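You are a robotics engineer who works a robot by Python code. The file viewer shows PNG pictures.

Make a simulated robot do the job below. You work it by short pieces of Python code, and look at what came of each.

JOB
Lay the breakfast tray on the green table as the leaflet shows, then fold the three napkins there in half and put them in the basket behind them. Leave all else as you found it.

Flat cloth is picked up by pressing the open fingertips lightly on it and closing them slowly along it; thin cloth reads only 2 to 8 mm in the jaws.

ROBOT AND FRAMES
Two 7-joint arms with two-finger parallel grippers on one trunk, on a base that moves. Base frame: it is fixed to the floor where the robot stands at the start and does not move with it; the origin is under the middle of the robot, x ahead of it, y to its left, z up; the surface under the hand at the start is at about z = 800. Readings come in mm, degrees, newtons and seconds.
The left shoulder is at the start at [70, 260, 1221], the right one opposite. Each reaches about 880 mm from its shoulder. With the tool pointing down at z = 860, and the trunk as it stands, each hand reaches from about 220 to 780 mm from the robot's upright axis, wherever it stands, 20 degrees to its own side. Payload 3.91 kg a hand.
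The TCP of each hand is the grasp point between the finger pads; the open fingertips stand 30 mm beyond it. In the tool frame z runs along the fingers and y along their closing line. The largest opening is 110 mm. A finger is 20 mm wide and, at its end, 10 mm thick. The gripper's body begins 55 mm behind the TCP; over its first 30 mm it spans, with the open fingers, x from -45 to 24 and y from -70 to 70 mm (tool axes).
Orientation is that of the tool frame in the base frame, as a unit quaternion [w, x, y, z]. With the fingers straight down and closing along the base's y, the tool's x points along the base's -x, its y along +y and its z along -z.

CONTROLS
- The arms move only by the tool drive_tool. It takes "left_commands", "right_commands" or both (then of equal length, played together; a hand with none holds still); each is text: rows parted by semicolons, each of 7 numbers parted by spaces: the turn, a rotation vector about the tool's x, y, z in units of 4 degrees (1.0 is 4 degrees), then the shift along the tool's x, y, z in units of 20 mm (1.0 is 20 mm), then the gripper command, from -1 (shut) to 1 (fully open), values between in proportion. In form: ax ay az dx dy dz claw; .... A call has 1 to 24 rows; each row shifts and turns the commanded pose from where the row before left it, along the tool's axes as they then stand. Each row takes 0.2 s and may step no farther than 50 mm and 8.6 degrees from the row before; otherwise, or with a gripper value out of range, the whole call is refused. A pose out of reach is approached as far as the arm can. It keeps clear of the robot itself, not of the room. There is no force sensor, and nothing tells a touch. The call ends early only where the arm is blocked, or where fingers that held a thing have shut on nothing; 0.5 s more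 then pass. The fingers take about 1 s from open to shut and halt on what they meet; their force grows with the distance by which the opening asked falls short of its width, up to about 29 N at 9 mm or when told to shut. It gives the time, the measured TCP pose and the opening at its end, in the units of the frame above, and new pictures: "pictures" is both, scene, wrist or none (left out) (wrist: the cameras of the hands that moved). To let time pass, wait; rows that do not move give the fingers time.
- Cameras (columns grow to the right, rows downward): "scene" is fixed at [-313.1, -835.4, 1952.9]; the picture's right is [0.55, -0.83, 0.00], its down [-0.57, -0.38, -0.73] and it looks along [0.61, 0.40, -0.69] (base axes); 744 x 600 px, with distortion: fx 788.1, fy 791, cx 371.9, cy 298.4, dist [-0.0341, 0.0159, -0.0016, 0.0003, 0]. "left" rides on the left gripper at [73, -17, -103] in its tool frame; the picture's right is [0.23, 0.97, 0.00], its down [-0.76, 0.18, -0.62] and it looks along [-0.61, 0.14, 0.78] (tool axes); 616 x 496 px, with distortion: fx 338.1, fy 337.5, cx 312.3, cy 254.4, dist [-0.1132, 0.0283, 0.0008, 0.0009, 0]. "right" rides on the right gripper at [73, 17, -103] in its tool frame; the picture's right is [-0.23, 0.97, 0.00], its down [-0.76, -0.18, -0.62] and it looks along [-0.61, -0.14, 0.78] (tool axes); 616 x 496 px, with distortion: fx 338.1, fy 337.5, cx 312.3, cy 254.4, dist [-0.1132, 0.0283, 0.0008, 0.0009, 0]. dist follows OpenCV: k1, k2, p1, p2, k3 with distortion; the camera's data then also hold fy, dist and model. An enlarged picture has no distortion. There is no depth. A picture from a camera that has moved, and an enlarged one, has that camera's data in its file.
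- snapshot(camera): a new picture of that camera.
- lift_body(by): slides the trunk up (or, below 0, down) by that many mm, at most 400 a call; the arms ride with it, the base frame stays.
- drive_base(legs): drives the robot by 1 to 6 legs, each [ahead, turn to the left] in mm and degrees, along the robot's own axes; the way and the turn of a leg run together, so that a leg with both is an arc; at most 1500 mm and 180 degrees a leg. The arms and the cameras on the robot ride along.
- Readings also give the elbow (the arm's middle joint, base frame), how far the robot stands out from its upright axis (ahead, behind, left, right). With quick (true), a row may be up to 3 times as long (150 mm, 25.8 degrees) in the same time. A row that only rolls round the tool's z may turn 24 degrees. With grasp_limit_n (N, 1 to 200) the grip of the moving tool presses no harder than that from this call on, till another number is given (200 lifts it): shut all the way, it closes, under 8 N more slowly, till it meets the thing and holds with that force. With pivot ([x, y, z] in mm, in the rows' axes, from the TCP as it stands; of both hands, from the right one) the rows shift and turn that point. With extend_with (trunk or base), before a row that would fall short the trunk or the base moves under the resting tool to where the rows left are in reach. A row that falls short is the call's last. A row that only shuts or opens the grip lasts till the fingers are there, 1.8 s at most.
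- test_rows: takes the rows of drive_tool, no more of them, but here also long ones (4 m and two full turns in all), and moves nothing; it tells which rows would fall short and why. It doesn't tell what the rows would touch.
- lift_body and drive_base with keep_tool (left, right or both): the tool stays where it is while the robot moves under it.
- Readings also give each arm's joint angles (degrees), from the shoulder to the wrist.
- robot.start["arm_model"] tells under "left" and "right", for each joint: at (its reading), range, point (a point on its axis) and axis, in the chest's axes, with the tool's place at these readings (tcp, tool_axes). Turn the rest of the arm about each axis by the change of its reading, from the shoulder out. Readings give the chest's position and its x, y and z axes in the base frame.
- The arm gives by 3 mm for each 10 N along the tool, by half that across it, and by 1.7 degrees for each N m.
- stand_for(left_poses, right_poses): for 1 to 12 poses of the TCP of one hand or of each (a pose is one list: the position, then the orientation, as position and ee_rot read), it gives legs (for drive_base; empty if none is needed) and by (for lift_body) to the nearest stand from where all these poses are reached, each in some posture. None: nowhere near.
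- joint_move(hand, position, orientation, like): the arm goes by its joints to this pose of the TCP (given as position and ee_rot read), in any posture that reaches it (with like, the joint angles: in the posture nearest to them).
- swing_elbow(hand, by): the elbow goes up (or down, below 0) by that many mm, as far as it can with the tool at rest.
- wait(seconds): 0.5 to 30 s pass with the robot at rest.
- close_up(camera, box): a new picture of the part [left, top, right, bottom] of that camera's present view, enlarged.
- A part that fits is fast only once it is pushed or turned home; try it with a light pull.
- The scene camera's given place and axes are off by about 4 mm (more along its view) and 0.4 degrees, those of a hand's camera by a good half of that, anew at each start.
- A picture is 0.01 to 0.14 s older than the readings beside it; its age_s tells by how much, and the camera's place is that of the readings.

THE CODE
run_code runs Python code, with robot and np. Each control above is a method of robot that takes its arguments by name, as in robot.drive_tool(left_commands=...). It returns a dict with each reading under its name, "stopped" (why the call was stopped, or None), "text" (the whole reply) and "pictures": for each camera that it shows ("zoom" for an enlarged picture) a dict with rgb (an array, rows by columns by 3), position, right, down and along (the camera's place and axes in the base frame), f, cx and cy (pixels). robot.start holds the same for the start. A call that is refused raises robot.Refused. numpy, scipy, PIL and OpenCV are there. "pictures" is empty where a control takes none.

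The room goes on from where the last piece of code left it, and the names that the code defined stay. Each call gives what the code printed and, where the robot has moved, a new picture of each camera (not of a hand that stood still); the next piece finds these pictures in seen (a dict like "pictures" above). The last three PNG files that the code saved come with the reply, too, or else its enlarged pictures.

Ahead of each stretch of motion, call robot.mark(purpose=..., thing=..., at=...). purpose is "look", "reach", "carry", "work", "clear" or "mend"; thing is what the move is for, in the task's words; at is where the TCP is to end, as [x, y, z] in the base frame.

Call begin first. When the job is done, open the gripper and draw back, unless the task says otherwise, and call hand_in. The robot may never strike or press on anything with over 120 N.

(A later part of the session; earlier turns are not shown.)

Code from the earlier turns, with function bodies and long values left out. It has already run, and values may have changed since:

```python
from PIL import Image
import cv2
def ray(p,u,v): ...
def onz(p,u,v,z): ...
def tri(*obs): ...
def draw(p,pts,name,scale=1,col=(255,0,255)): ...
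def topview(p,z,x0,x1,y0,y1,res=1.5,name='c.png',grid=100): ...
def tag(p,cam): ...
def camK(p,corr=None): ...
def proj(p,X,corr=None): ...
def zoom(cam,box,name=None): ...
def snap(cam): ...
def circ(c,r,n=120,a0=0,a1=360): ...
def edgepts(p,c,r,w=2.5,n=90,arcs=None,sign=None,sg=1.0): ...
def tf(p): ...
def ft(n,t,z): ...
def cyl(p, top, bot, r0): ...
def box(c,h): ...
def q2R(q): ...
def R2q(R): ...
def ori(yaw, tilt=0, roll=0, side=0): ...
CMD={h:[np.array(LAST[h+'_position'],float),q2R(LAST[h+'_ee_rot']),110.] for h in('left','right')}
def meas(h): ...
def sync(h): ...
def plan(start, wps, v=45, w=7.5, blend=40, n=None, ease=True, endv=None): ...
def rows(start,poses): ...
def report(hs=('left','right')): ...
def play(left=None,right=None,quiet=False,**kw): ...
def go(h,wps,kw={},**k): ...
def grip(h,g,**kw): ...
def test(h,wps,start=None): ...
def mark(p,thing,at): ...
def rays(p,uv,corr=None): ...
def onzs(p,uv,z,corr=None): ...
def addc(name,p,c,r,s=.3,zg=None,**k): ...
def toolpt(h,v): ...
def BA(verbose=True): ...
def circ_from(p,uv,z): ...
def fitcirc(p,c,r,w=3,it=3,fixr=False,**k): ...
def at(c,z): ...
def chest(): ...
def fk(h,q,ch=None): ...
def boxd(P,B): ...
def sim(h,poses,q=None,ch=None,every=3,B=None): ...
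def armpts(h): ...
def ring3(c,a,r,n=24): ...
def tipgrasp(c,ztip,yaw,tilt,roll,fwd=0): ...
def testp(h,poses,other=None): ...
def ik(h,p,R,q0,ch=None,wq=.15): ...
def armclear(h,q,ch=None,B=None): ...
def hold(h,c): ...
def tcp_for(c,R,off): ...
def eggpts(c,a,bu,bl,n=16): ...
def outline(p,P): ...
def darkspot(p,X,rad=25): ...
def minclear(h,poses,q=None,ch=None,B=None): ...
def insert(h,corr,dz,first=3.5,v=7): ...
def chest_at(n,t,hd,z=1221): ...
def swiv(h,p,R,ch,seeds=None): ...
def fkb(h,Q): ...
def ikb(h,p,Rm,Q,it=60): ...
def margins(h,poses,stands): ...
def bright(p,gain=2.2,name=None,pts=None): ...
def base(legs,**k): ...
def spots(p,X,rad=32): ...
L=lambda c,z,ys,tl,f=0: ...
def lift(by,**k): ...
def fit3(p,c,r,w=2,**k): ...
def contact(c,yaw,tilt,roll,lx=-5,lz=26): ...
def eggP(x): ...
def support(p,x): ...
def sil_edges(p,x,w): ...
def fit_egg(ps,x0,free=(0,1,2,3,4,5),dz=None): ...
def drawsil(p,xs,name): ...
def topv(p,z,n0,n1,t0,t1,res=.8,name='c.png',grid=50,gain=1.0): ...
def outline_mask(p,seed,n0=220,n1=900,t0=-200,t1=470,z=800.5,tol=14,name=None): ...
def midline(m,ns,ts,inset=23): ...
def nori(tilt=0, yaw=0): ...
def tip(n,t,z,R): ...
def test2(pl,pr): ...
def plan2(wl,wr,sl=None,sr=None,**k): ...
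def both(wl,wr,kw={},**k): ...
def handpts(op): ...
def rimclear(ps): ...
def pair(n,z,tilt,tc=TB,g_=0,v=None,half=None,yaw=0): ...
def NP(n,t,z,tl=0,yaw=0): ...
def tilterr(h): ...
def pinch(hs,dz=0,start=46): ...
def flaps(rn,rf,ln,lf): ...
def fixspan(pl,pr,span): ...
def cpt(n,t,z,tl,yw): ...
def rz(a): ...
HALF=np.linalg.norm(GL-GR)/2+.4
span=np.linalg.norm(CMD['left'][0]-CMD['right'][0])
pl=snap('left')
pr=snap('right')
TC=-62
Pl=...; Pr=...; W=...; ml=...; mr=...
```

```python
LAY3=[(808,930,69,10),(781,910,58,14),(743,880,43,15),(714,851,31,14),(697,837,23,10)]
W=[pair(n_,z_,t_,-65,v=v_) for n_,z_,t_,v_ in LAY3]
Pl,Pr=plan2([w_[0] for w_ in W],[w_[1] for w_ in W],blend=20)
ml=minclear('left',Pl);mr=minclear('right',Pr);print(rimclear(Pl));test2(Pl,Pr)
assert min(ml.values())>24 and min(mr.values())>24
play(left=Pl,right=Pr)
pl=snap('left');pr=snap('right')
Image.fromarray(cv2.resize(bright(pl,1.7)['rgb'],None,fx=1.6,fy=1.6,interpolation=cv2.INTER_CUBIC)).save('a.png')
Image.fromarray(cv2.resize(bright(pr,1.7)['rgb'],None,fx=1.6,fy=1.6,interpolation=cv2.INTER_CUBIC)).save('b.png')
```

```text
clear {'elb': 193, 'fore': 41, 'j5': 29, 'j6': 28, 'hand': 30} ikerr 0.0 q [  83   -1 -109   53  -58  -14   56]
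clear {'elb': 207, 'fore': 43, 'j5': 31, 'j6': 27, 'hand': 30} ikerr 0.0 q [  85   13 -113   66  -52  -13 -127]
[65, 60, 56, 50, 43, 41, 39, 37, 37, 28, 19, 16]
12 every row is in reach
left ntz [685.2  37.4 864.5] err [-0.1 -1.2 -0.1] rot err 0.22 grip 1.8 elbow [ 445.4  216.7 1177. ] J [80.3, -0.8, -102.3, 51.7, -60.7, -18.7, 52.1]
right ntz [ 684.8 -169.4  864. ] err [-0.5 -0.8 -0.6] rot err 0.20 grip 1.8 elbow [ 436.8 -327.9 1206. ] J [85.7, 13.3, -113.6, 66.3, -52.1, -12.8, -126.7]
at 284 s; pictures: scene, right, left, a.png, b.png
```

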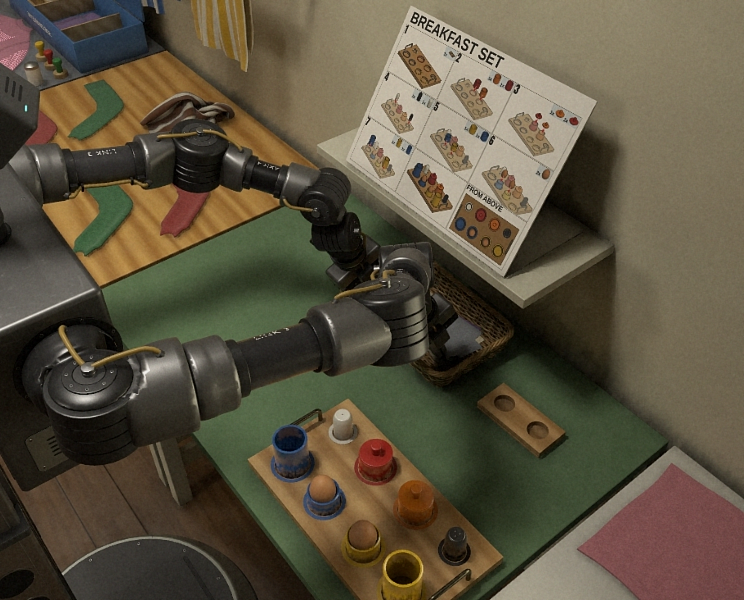

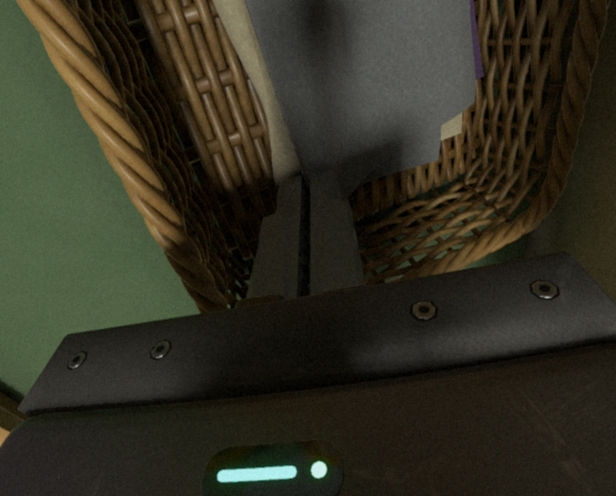

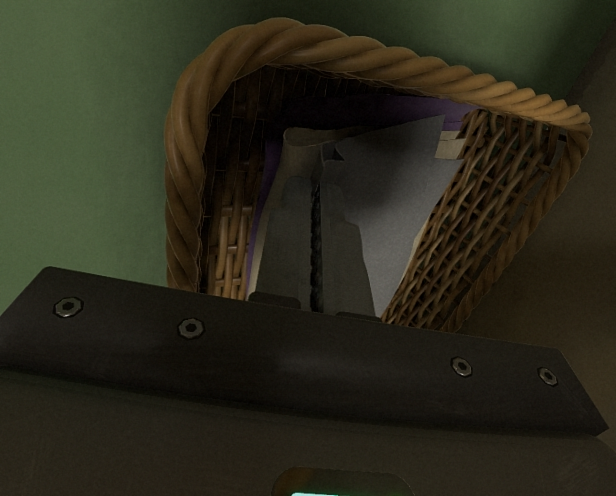

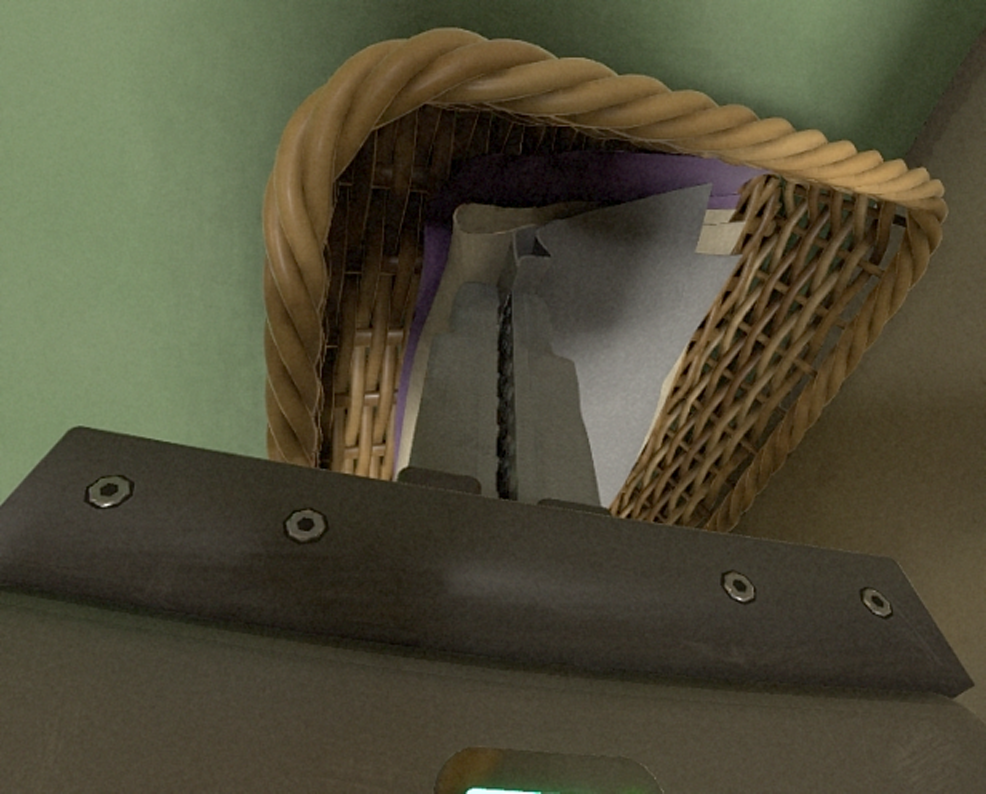

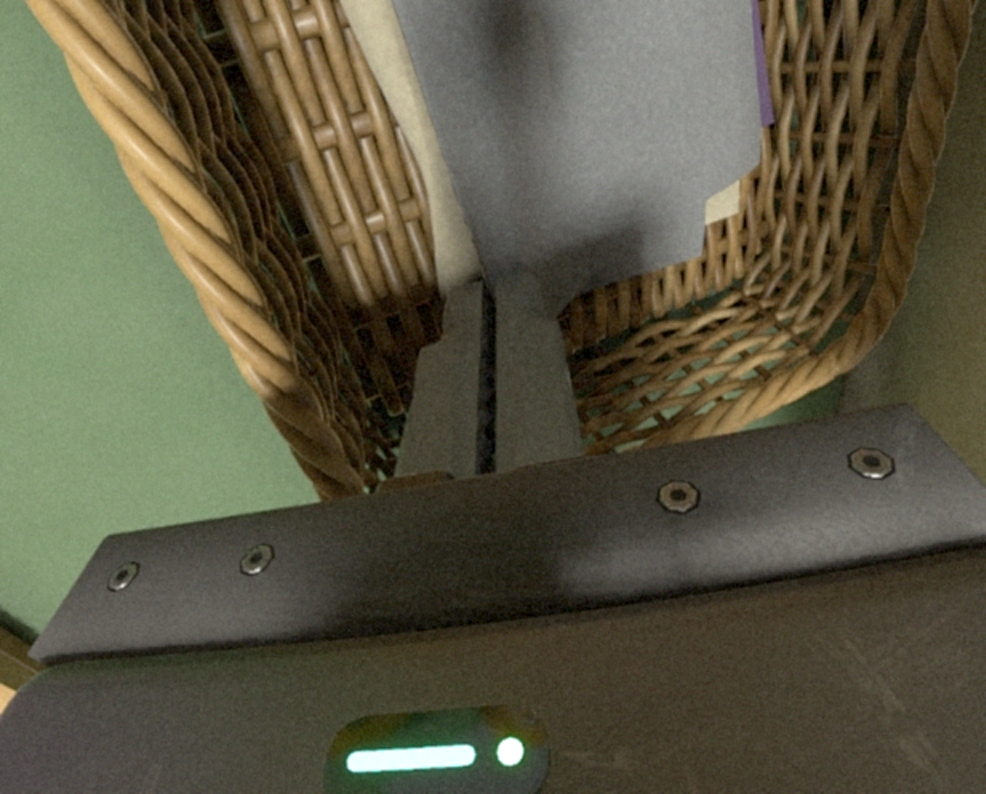

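```python
print('held',tf(onz(pl,444,114,811)),tf(onz(pl,464,159,810)),tf(onz(pr,475,103,810)),tf(onz(pr,439,160,809)))
mark('clear','grey napkin',pair(730,874,42,-65)[0][0])
play(left=[(CMD['left'][0],CMD['left'][1],g_) for g_ in(13,18,18)],right=[(CMD['right'][0],CMD['right'][1],g_) for g_ in(13,18,18)])
W=[pair(700,862,28,-65,g_=18,v=12),pair(733,876,42,-65,g_=16,v=16)]
Pl,Pr=plan2([w_[0] for w_ in W],[w_[1] for w_ in W],blend=15)
ml=minclear('left',Pl);mr=minclear('right',Pr);print(rimclear(Pl))
assert min(ml.values())>22 and min(mr.values())>22 and min(rimclear(Pl))>6
play(left=Pl,right=Pr)
pr=snap('right');pl=snap('left')
topv(pl,811,650,850,-80,110,.25,'a.png',gain=1.8,grid=20)
topv(pr,810,650,850,-230,-40,.25,'b.png',gain=1.8,grid=20)
```

```text
held [777.1  75.  811. ] [811.1  49.9 810. ] [ 815.2 -168.5  810. ] [ 788.8 -195.7  809. ]
left ntz [684.9  37.8 864.7] err [-0.4 -0.8  0.1] rot err 0.28 grip 17.9 elbow [ 445.4  216.7 1177. ] J [80.4, -0.7, -102.3, 51.8, -60.8, -18.8, 52.1]
right ntz [ 685.1 -169.6  864.5] err [-0.2 -1.1 -0.1] rot err 0.21 grip 17.9 elbow [ 436.8 -327.9 1207. ] J [85.7, 13.3, -113.6, 66.2, -52.1, -12.7, -126.8]
clear {'elb': 194, 'fore': 40, 'j5': 29, 'j6': 28, 'hand': 55} ikerr 0.0 q [  82    4 -106   66  -50  -37   56]
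clear {'elb': 207, 'fore': 47, 'j5': 35, 'j6': 28, 'hand': 55} ikerr 0.0 q [  87   17 -116   77  -40  -33 -127]
[11, 17, 29, 41, 38]
left ntz [712.   37.8 898.6] err [-0.9 -0.8  0.3] rot err 0.18 grip 17.9 elbow [ 449.8  247.6 1189. ] J [82.7, 3.7, -107.5, 66.1, -49.6, -36.8, 57.5]
right ntz [ 712.  -170.1  898.6] err [-0.9 -1.5  0.3] rot err 0.22 grip 17.9 elbow [ 431.4 -356.  1214. ] J [87.0, 17.7, -115.7, 77.3, -40.0, -32.7, -126.3]
at 286 s; pictures: scene, right, left, a.png, b.png
```

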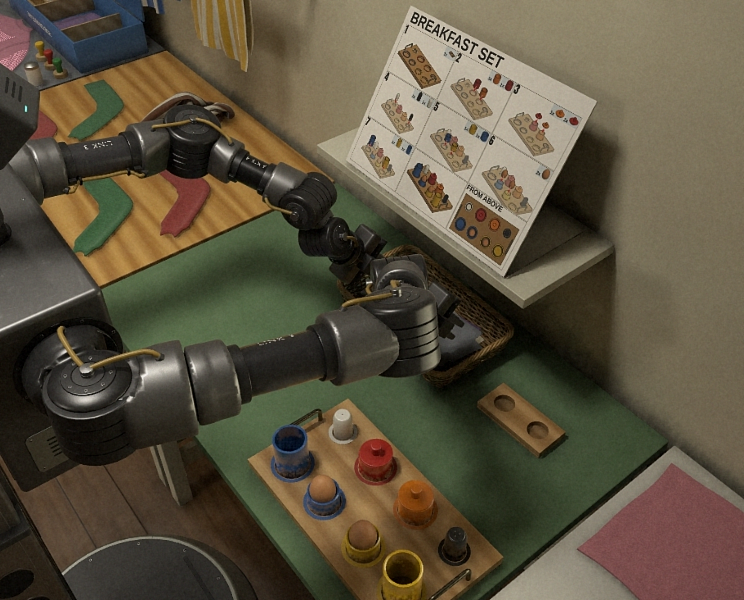

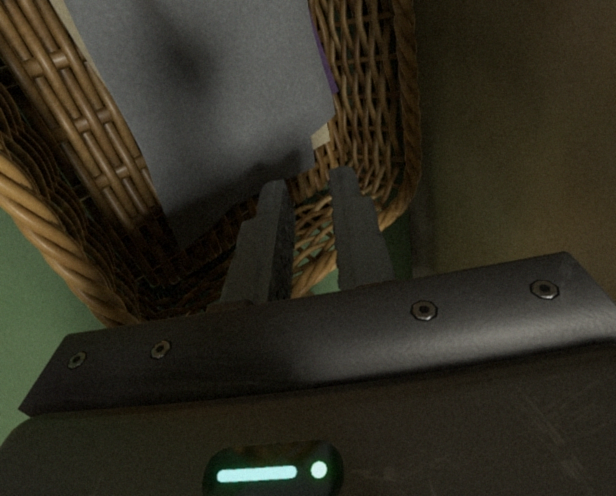

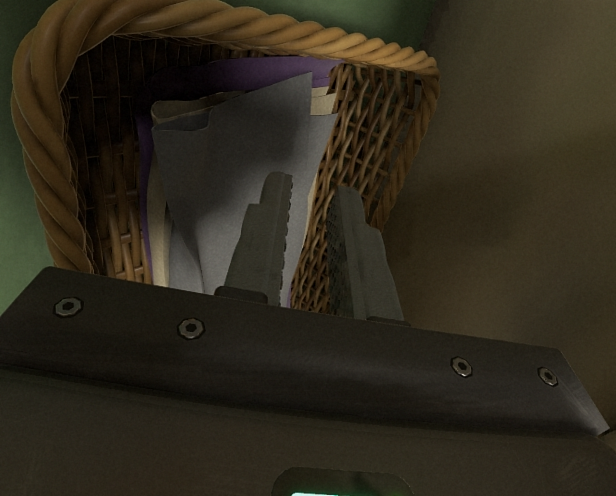

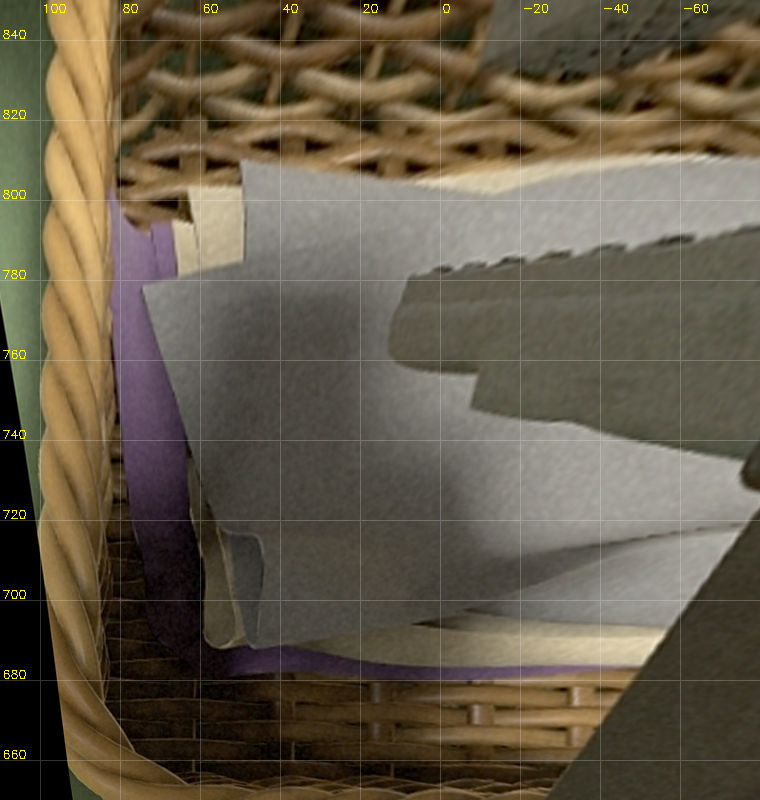

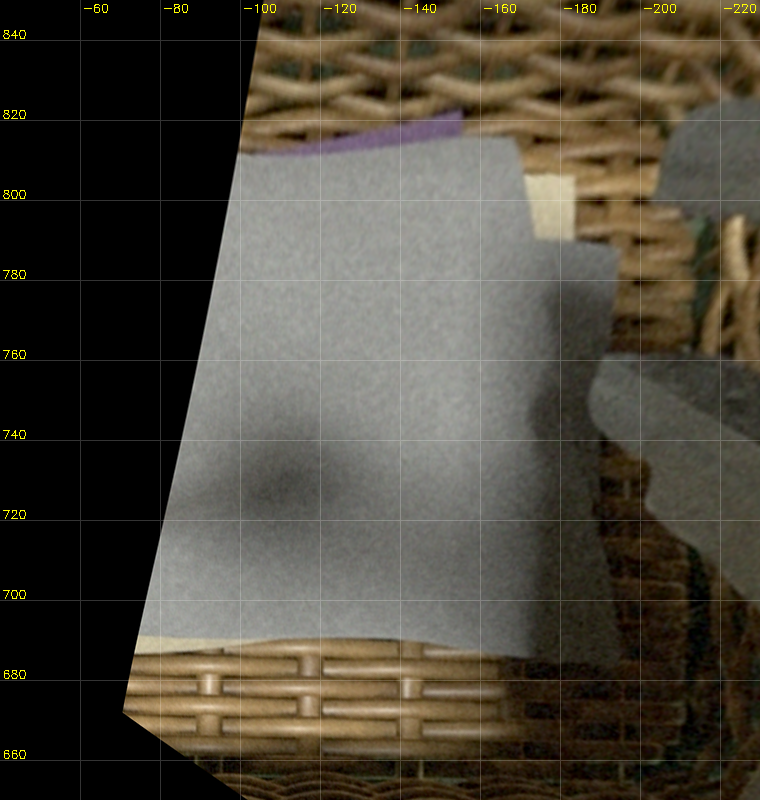

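```python
zl=zoom('left',[130,70,290,200]);Image.fromarray(bright(zl,2.6)['rgb']).save('a.png')
zl2=zoom('left',[120,50,400,300]);Image.fromarray(bright(zl2,2.2)['rgb']).save('b.png')
zr=zoom('right',[60,0,380,260]);Image.fromarray(bright(zr,1.8)['rgb']).save('c.png')
```

```text
at 286 s; pictures: a.png, b.png, c.png
```

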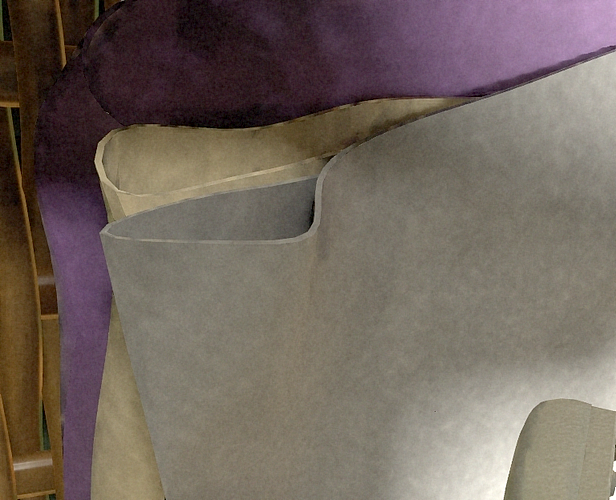

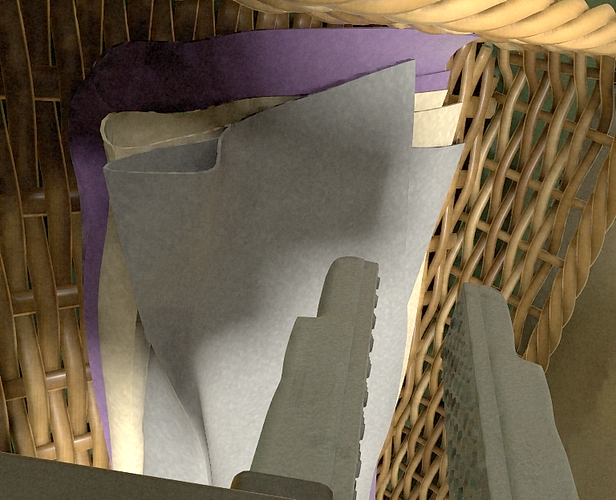

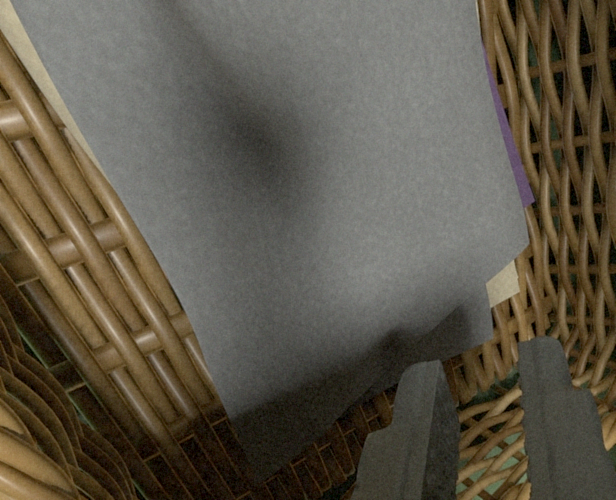

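```python
TL=47.5;R=nori(TL)
mark('mend','even out the halves of the folded grey napkin',cpt(807,-154,810,TL,0))
wl=[(cpt(778,37,846,45,0),nori(45),0,16),(cpt(802,35,816,TL,0),R,0,12),(cpt(802,35,808.5,TL,0),R,0,4)]
wr=[(cpt(780,-160,846,45,0),nori(45),0,16),(cpt(807,-154,818,TL,0),R,0,12),(cpt(807,-154,810.5,TL,0),R,0,4)]
Pl,Pr=plan2(wl,wr,blend=10)
ml=minclear('left',Pl);mr=minclear('right',Pr);print(rimclear(Pl),rimclear(Pr));test2(Pl,Pr)
assert min(ml.values())>22 and min(mr.values())>22 and min(rimclear(Pl))>8 and min(rimclear(Pr))>8
play(left=Pl,right=Pr)
pr=snap('right');pl=snap('left')
Image.fromarray(cv2.resize(bright(pl,2)['rgb'],None,fx=1.6,fy=1.6,interpolation=cv2.INTER_CUBIC)).save('a.png')
Image.fromarray(cv2.resize(bright(pr,2)['rgb'],None,fx=1.6,fy=1.6,interpolation=cv2.INTER_CUBIC)).save('b.png')
```

```text
clear {'elb': 193, 'fore': 37, 'j5': 25, 'j6': 35, 'hand': 58} ikerr 0.0 q [  72   -9 -115   27  -29  -22   40]
clear {'elb': 198, 'fore': 37, 'j5': 25, 'j6': 33, 'hand': 58} ikerr 0.0 q [  76    5 -120   43  -24  -21 -139]
[34, 26, 21, 24, 23, 21, 17, 17, 17, 17] [34, 26, 22, 26, 26, 24, 22, 22, 22, 22]
10 every row is in reach
left ntz [784.9  34.2 837.3] err [-0.6 -0.8  2.3] rot err 0.29 grip 0.0 elbow [ 421.6  167.7 1121. ] J [72.2, -8.7, -113.8, 28.0, -28.7, -23.3, 38.8]
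right ntz [ 789.5 -155.   838. ] err [-1.1 -1.   1. ] rot err 0.26 grip 0.0 elbow [ 430.9 -275.1 1143. ] J [76.5, 5.1, -120.3, 43.7, -23.6, -21.6, -138.2]
at 289 s; pictures: scene, right, left, a.png, b.png
```

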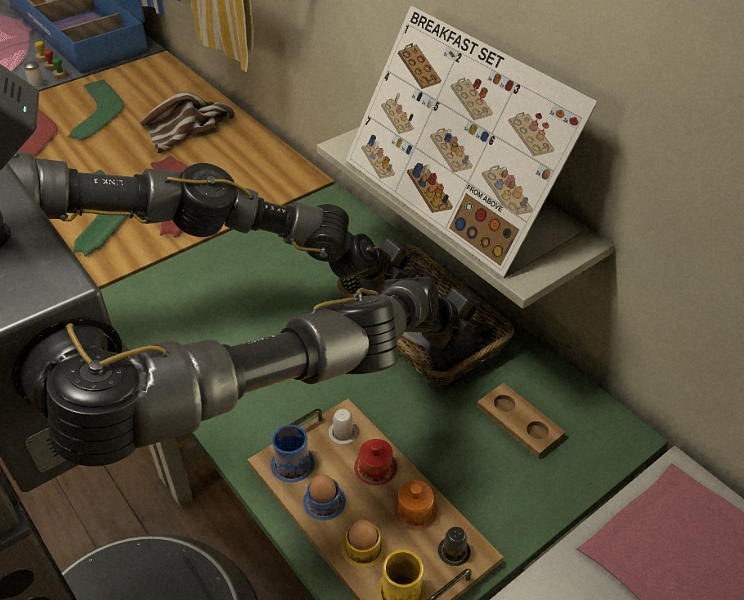

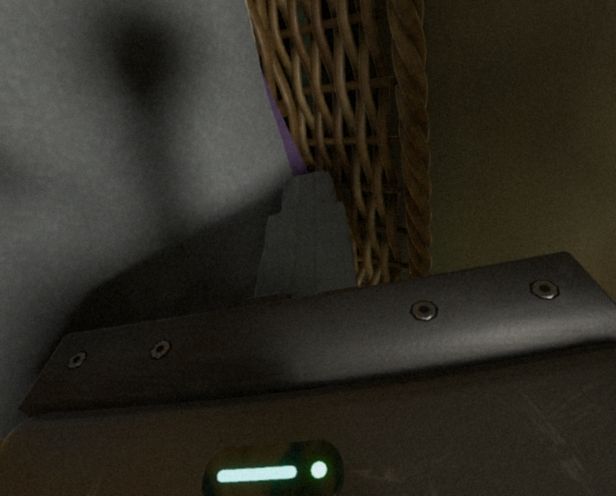

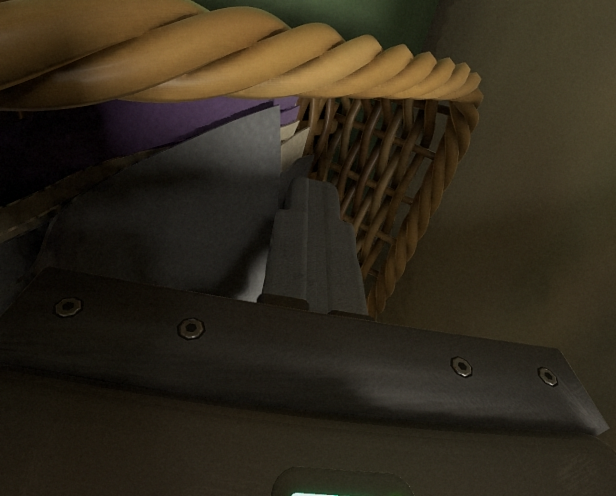

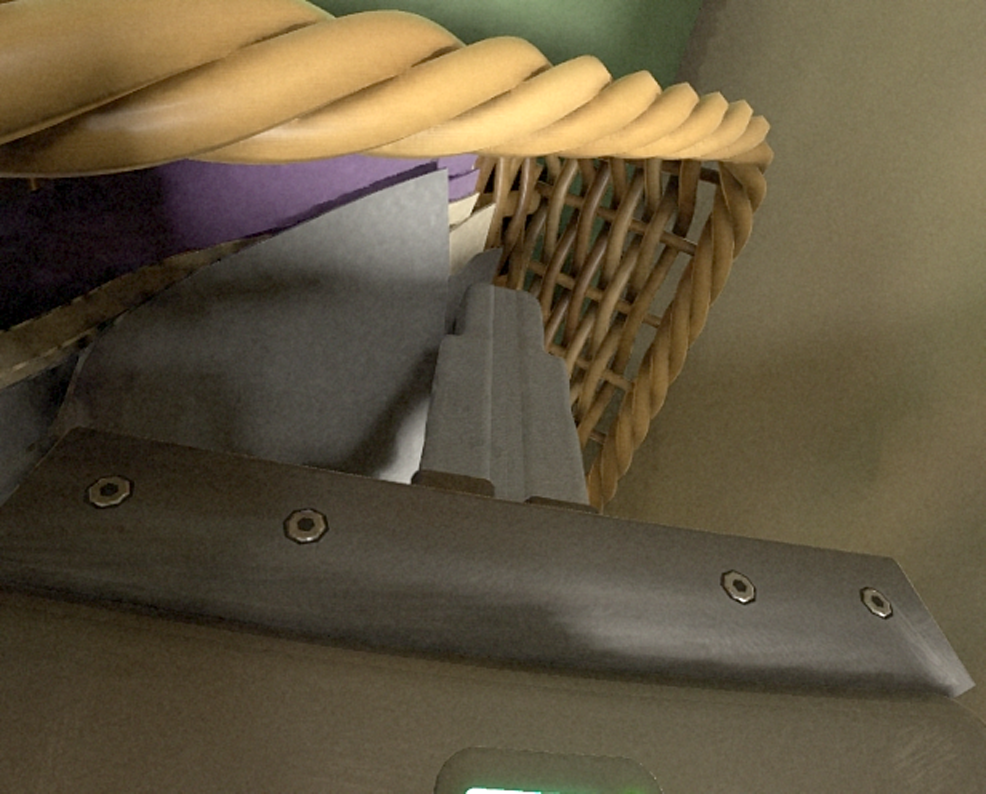

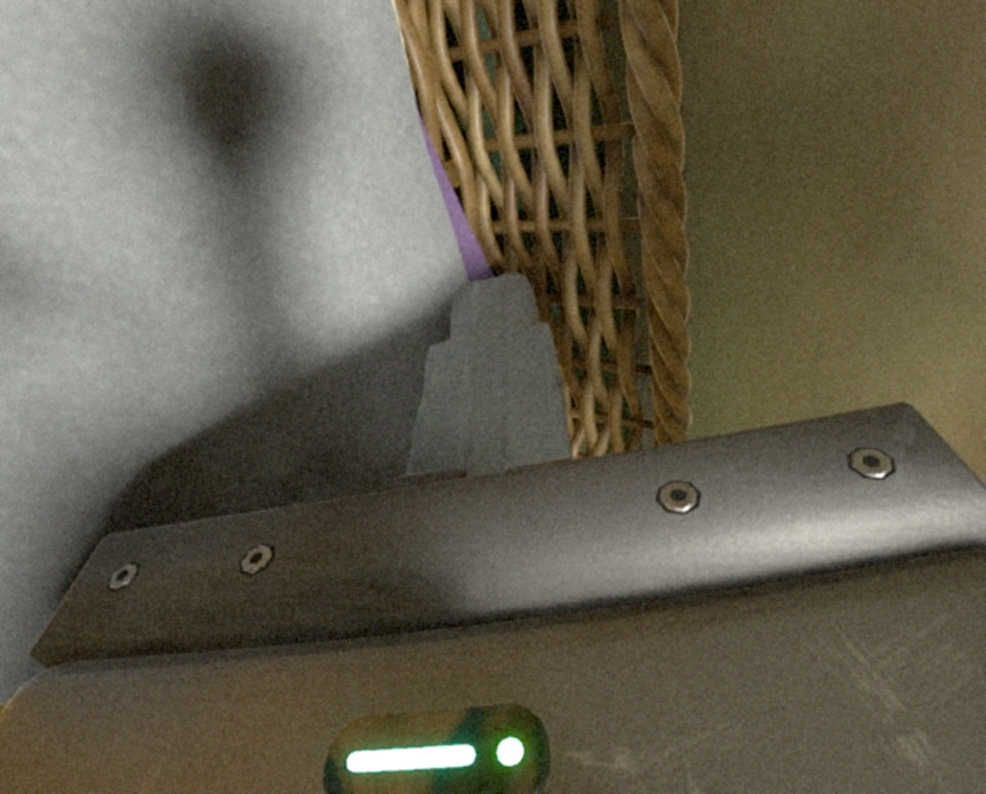

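```python
mark('work','even out the halves of the folded grey napkin',cpt(795,-181,809.7,TL,0))
Pr=plan(CMD['right'],[(cpt(807.5,-154.5,809.6,TL,0),R,0,3),(cpt(801.5,-168,809.6,TL,0),R,0,4)],blend=.5)
play(right=Pr);report(['left'])
pr=snap('right');pl=snap('left')
Image.fromarray(cv2.resize(bright(pl,2)['rgb'],None,fx=1.6,fy=1.6,interpolation=cv2.INTER_CUBIC)).save('a.png')
topv(pl,811,700,830,-10,100,.2,'b.png',gain=2.2,grid=10)
topv(pr,810,690,840,-210,-90,.2,'c.png',gain=2.2,grid=10)
```

```text
right ntz [ 784.4 -166.8  837.8] err [-0.7  1.2  1.7] rot err 0.40 grip 0.0 elbow [ 430.2 -292.1 1146. ] J [77.1, 7.6, -120.8, 47.6, -22.5, -23.0, -138.0]
left ntz [784.9  34.  837.3] err [-0.7 -1.   2.3] rot err 0.31 grip 0.0 elbow [ 421.6  167.7 1121. ] J [72.1, -8.7, -113.8, 27.9, -28.6, -23.3, 38.8]
at 291 s; pictures: scene, right, a.png, b.png, c.png
```

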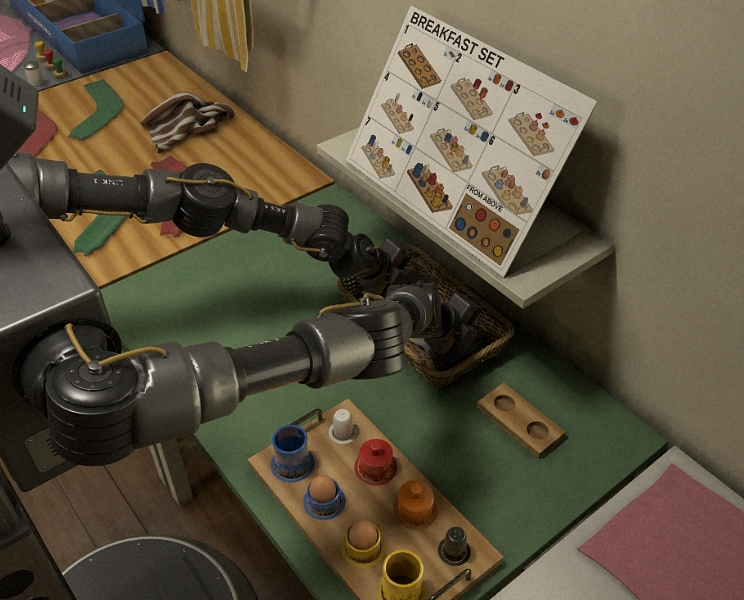

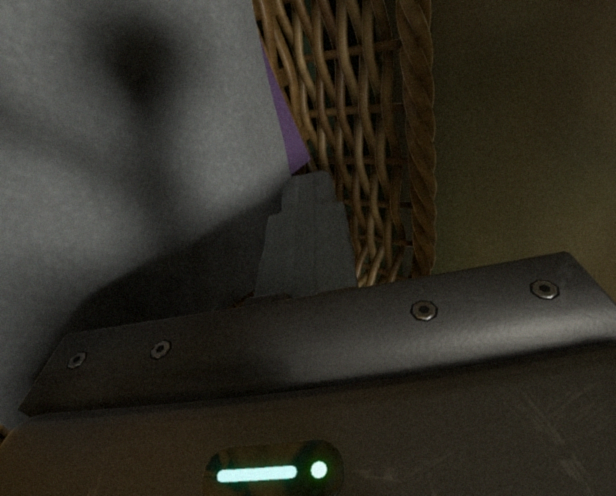

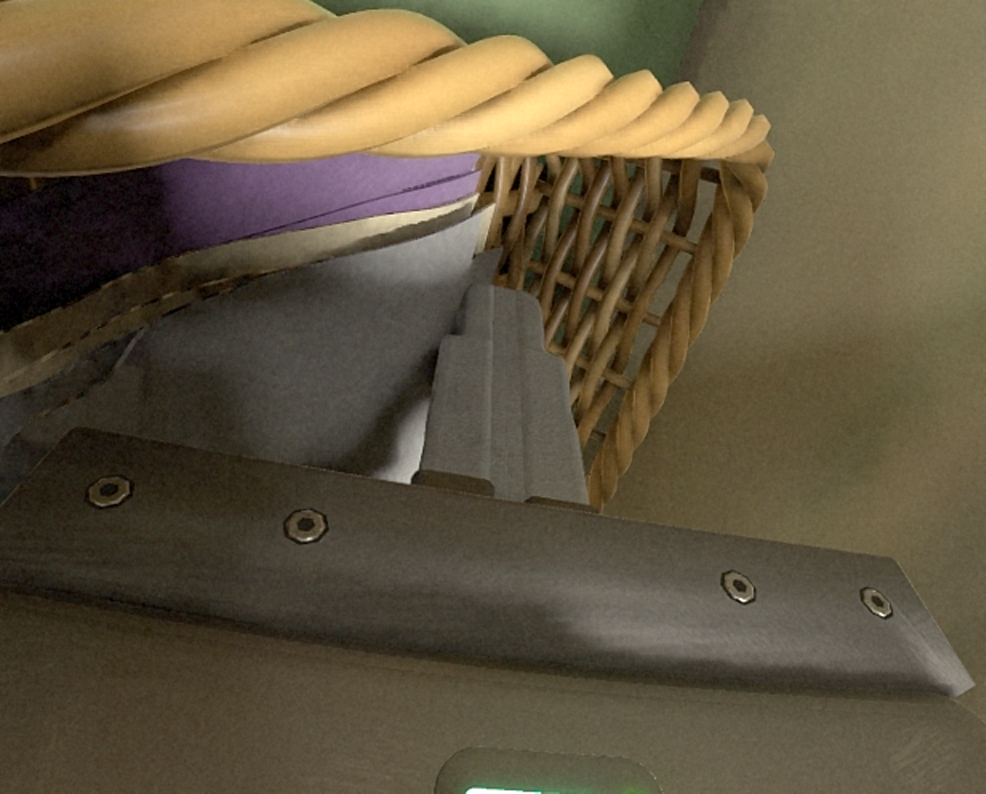

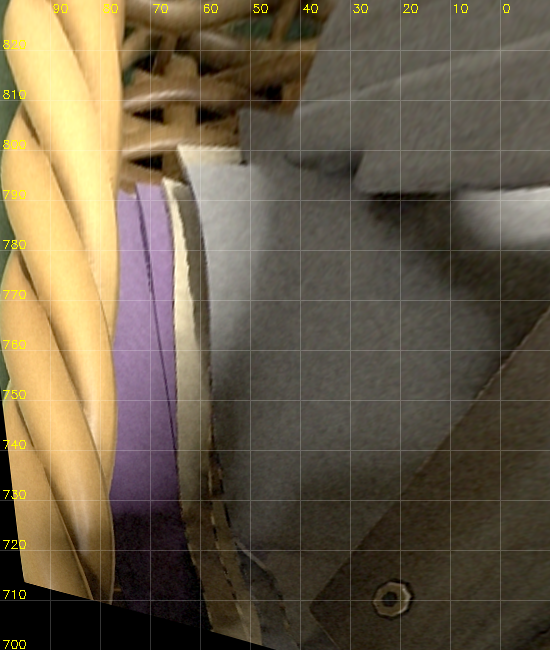

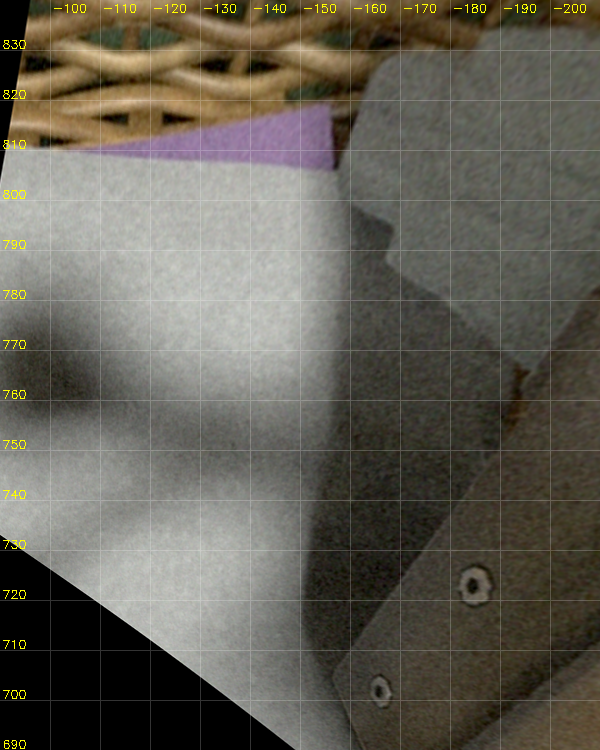

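```python
Pr=plan(CMD['right'],[(cpt(793.5,-177.5,809.8,TL,0),R,0,4)])
play(right=Pr,quiet=True)
mark('clear','grey napkin',cpt(728,-165,870,42,0))
wl=[(cpt(802,35,823,TL,0),R,0,7),(cpt(768,34,851,46,0),nori(46),0,16),(cpt(728,30,870,42,0),nori(42),16,18)]
wr=[(cpt(793,-177,824,TL,0),R,0,7),(cpt(765,-175,851,46,0),nori(46),0,16),(cpt(728,-175,870,42,0),nori(42),16,18)]
Pl,Pr=plan2(wl,wr,blend=10)
ml=minclear('left',Pl);mr=minclear('right',Pr);print(rimclear(Pl),rimclear(Pr))
assert min(ml.values())>22 and min(mr.values())>22 and min(rimclear(Pl))>8 and min(rimclear(Pr))>8
play(left=Pl,right=Pr)
pr=snap('right');pl=snap('left')
topv(pl,811,650,850,-80,110,.25,'a.png',gain=1.8,grid=20)
topv(pr,810,650,850,-230,-40,.25,'b.png',gain=1.8,grid=20)
```

```text
clear {'elb': 194, 'fore': 40, 'j5': 28, 'j6': 41, 'hand': 55} ikerr 0.0 q [  82    3 -105   64  -50  -37   55]
clear {'elb': 201, 'fore': 46, 'j5': 34, 'j6': 44, 'hand': 55} ikerr 0.0 q [  87   18 -116   77  -39  -32 -127]
[17, 18, 20, 20, 20, 19, 24, 34, 38] [9, 11, 15, 17, 18, 17, 24, 34, 38]
left ntz [714.3  29.2 898.2] err [ 0.1 -0.8  0.3] rot err 0.25 grip 16.1 elbow [ 448.6  238.8 1185. ] J [81.7, 2.5, -106.1, 64.0, -49.6, -37.4, 56.0]
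right ntz [ 713.7 -176.5  896.8] err [-0.5 -1.5 -1.1] rot err 0.23 grip 16.1 elbow [ 430.8 -360.4 1214. ] J [86.9, 18.3, -116.3, 77.1, -38.9, -32.3, -127.3]
at 295 s; pictures: scene, right, left, a.png, b.png
```

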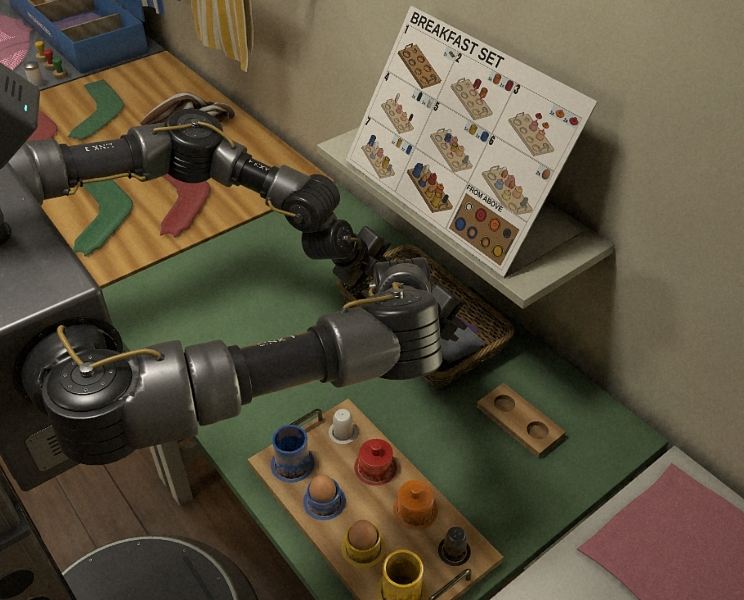

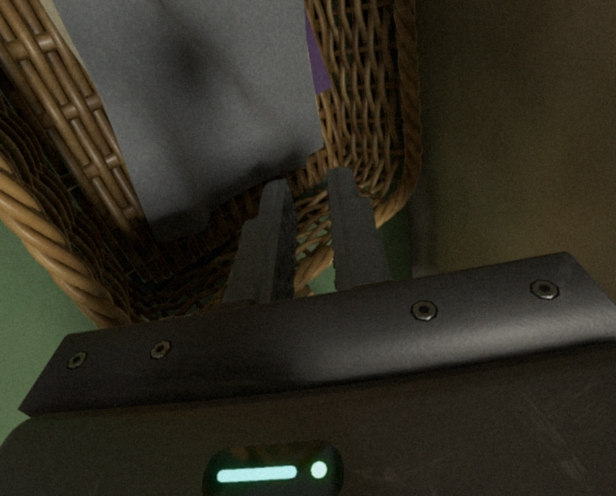

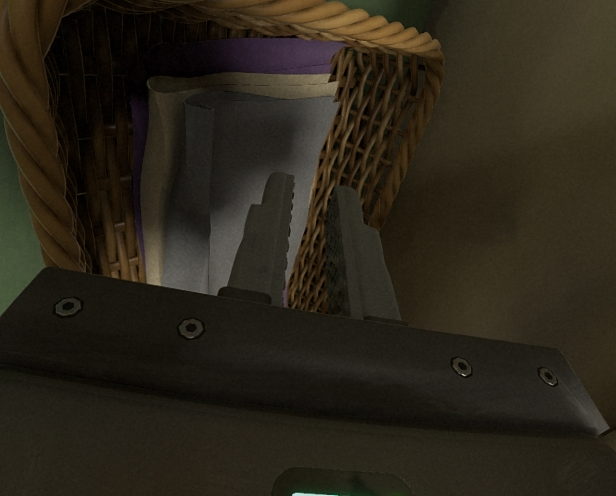

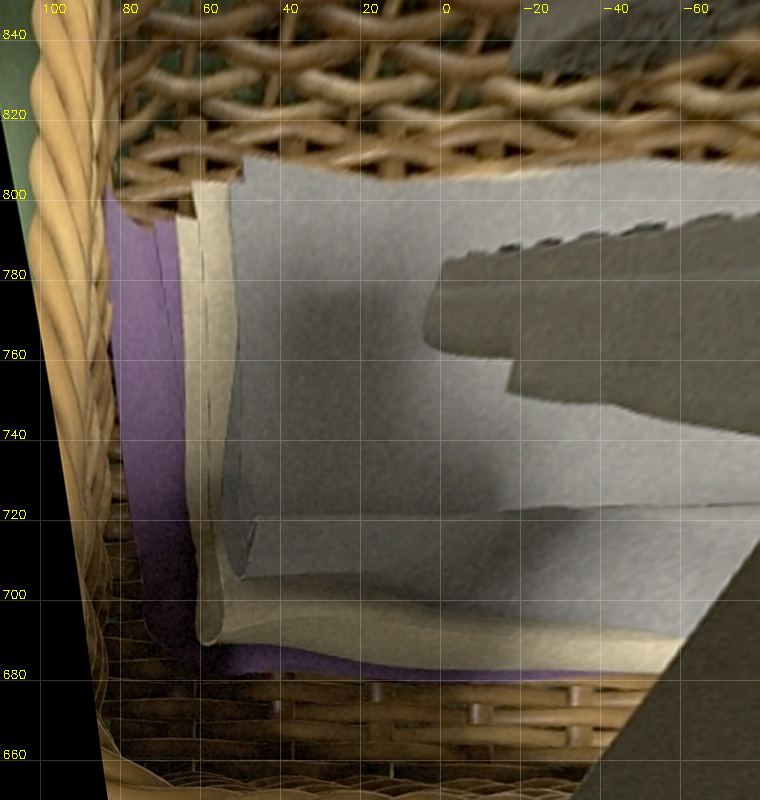

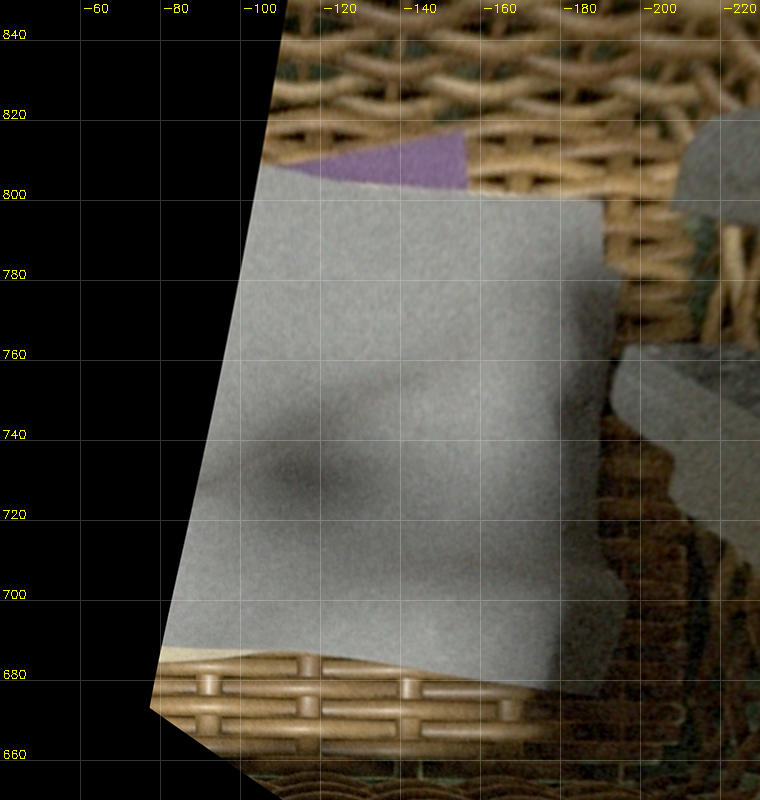

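```python
zl=zoom('left',[160,70,260,150]);Image.fromarray(bright(zl,3.2)['rgb']).save('a.png')
zl2=zoom('left',[120,50,400,300]);Image.fromarray(bright(zl2,2.2)['rgb']).save('b.png')
zr=zoom('right',[40,0,380,275]);Image.fromarray(bright(zr,2.2)['rgb']).save('c.png')
```

```text
at 295 s; pictures: a.png, b.png, c.png
```

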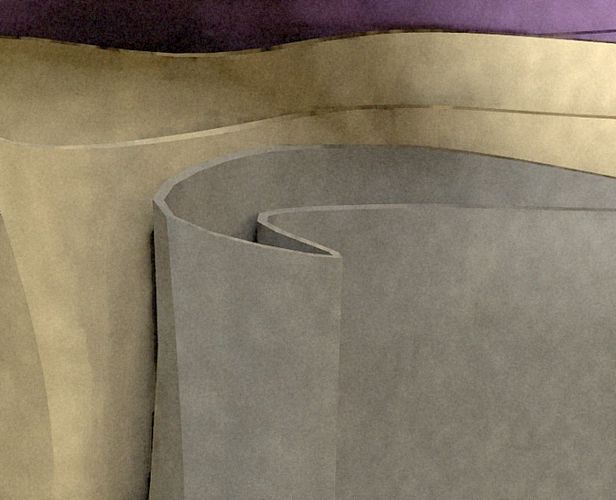

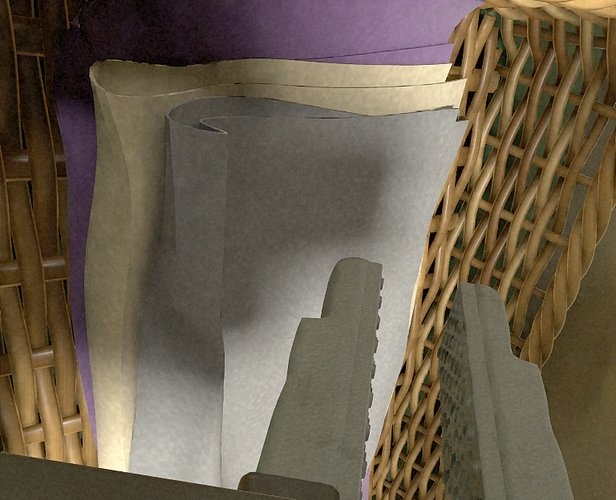

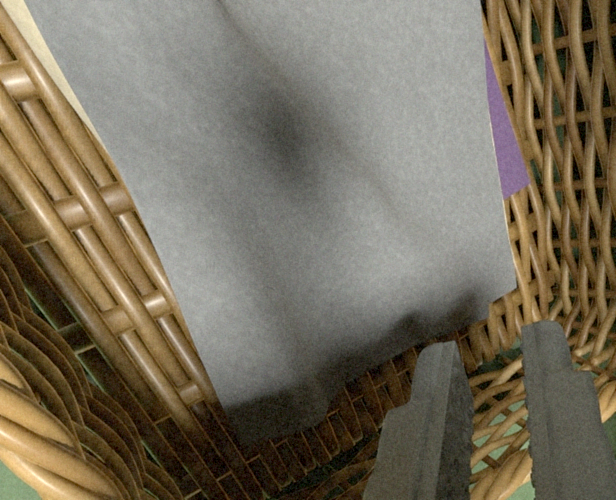

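```python
mark('clear','basket of napkins',ft(490,150,1010))
wl=[(tip(690,36,900,nori(38)),nori(38),26,22),(ft(590,75,965),nori(30),70,38),(ft(490,150,1010),nori(25),100,38)]
wr=[(tip(690,-175,900,nori(38)),nori(38),26,22),(ft(590,-200,970),nori(30),70,38),(ft(480,-260,1030),nori(25),100,38)]
Pl,Pr=plan2(wl,wr)
ml=minclear('left',Pl);mr=minclear('right',Pr);print(rimclear(Pl),rimclear(Pr));test2(Pl,Pr)
assert min(ml.values())>22 and min(mr.values())>22 and min(rimclear(Pl))>12 and min(rimclear(Pr))>12
play(left=Pl,right=Pr)
ps=snap('scene')
z1=zoom('scene',[320,230,540,405],'a.png')
z2=zoom('scene',[235,385,515,600],'b.png')
z3=zoom('scene',[430,170,540,275],'c.png')
```

```text
clear {'elb': 197, 'fore': 68, 'j5': 58, 'j6': 55, 'hand': 40} ikerr 0.0 q [ 101   22 -103  128  -84  -21  107]
clear {'elb': 220, 'fore': 75, 'j5': 64, 'j6': 55, 'hand': 40} ikerr 0.0 q [ 109   39 -110  133  -75  -20  -89]
[45, 39, 33, 39, 66, 100, 122, 141, 164, 172] [45, 39, 33, 43, 73, 109, 135, 158, 182, 191]
10 every row is in reach
left ntz [ 489.7  149.1 1010.3] err [-0.3 -0.9  0.3] rot err 0.52 grip 100.5 elbow [ 424.6  345.7 1368. ] J [111.2, 18.4, -118.0, 128.3, -69.2, -20.4, 107.7]
right ntz [ 478.7 -261.4 1030.3] err [-1.3 -1.4  0.3] rot err 0.35 grip 100.3 elbow [ 357.  -480.9 1352. ] J [111.7, 38.7, -114.3, 133.4, -71.5, -19.6, -89.2]
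at 298 s; pictures: scene, right, left, a.png, b.png, c.png
```

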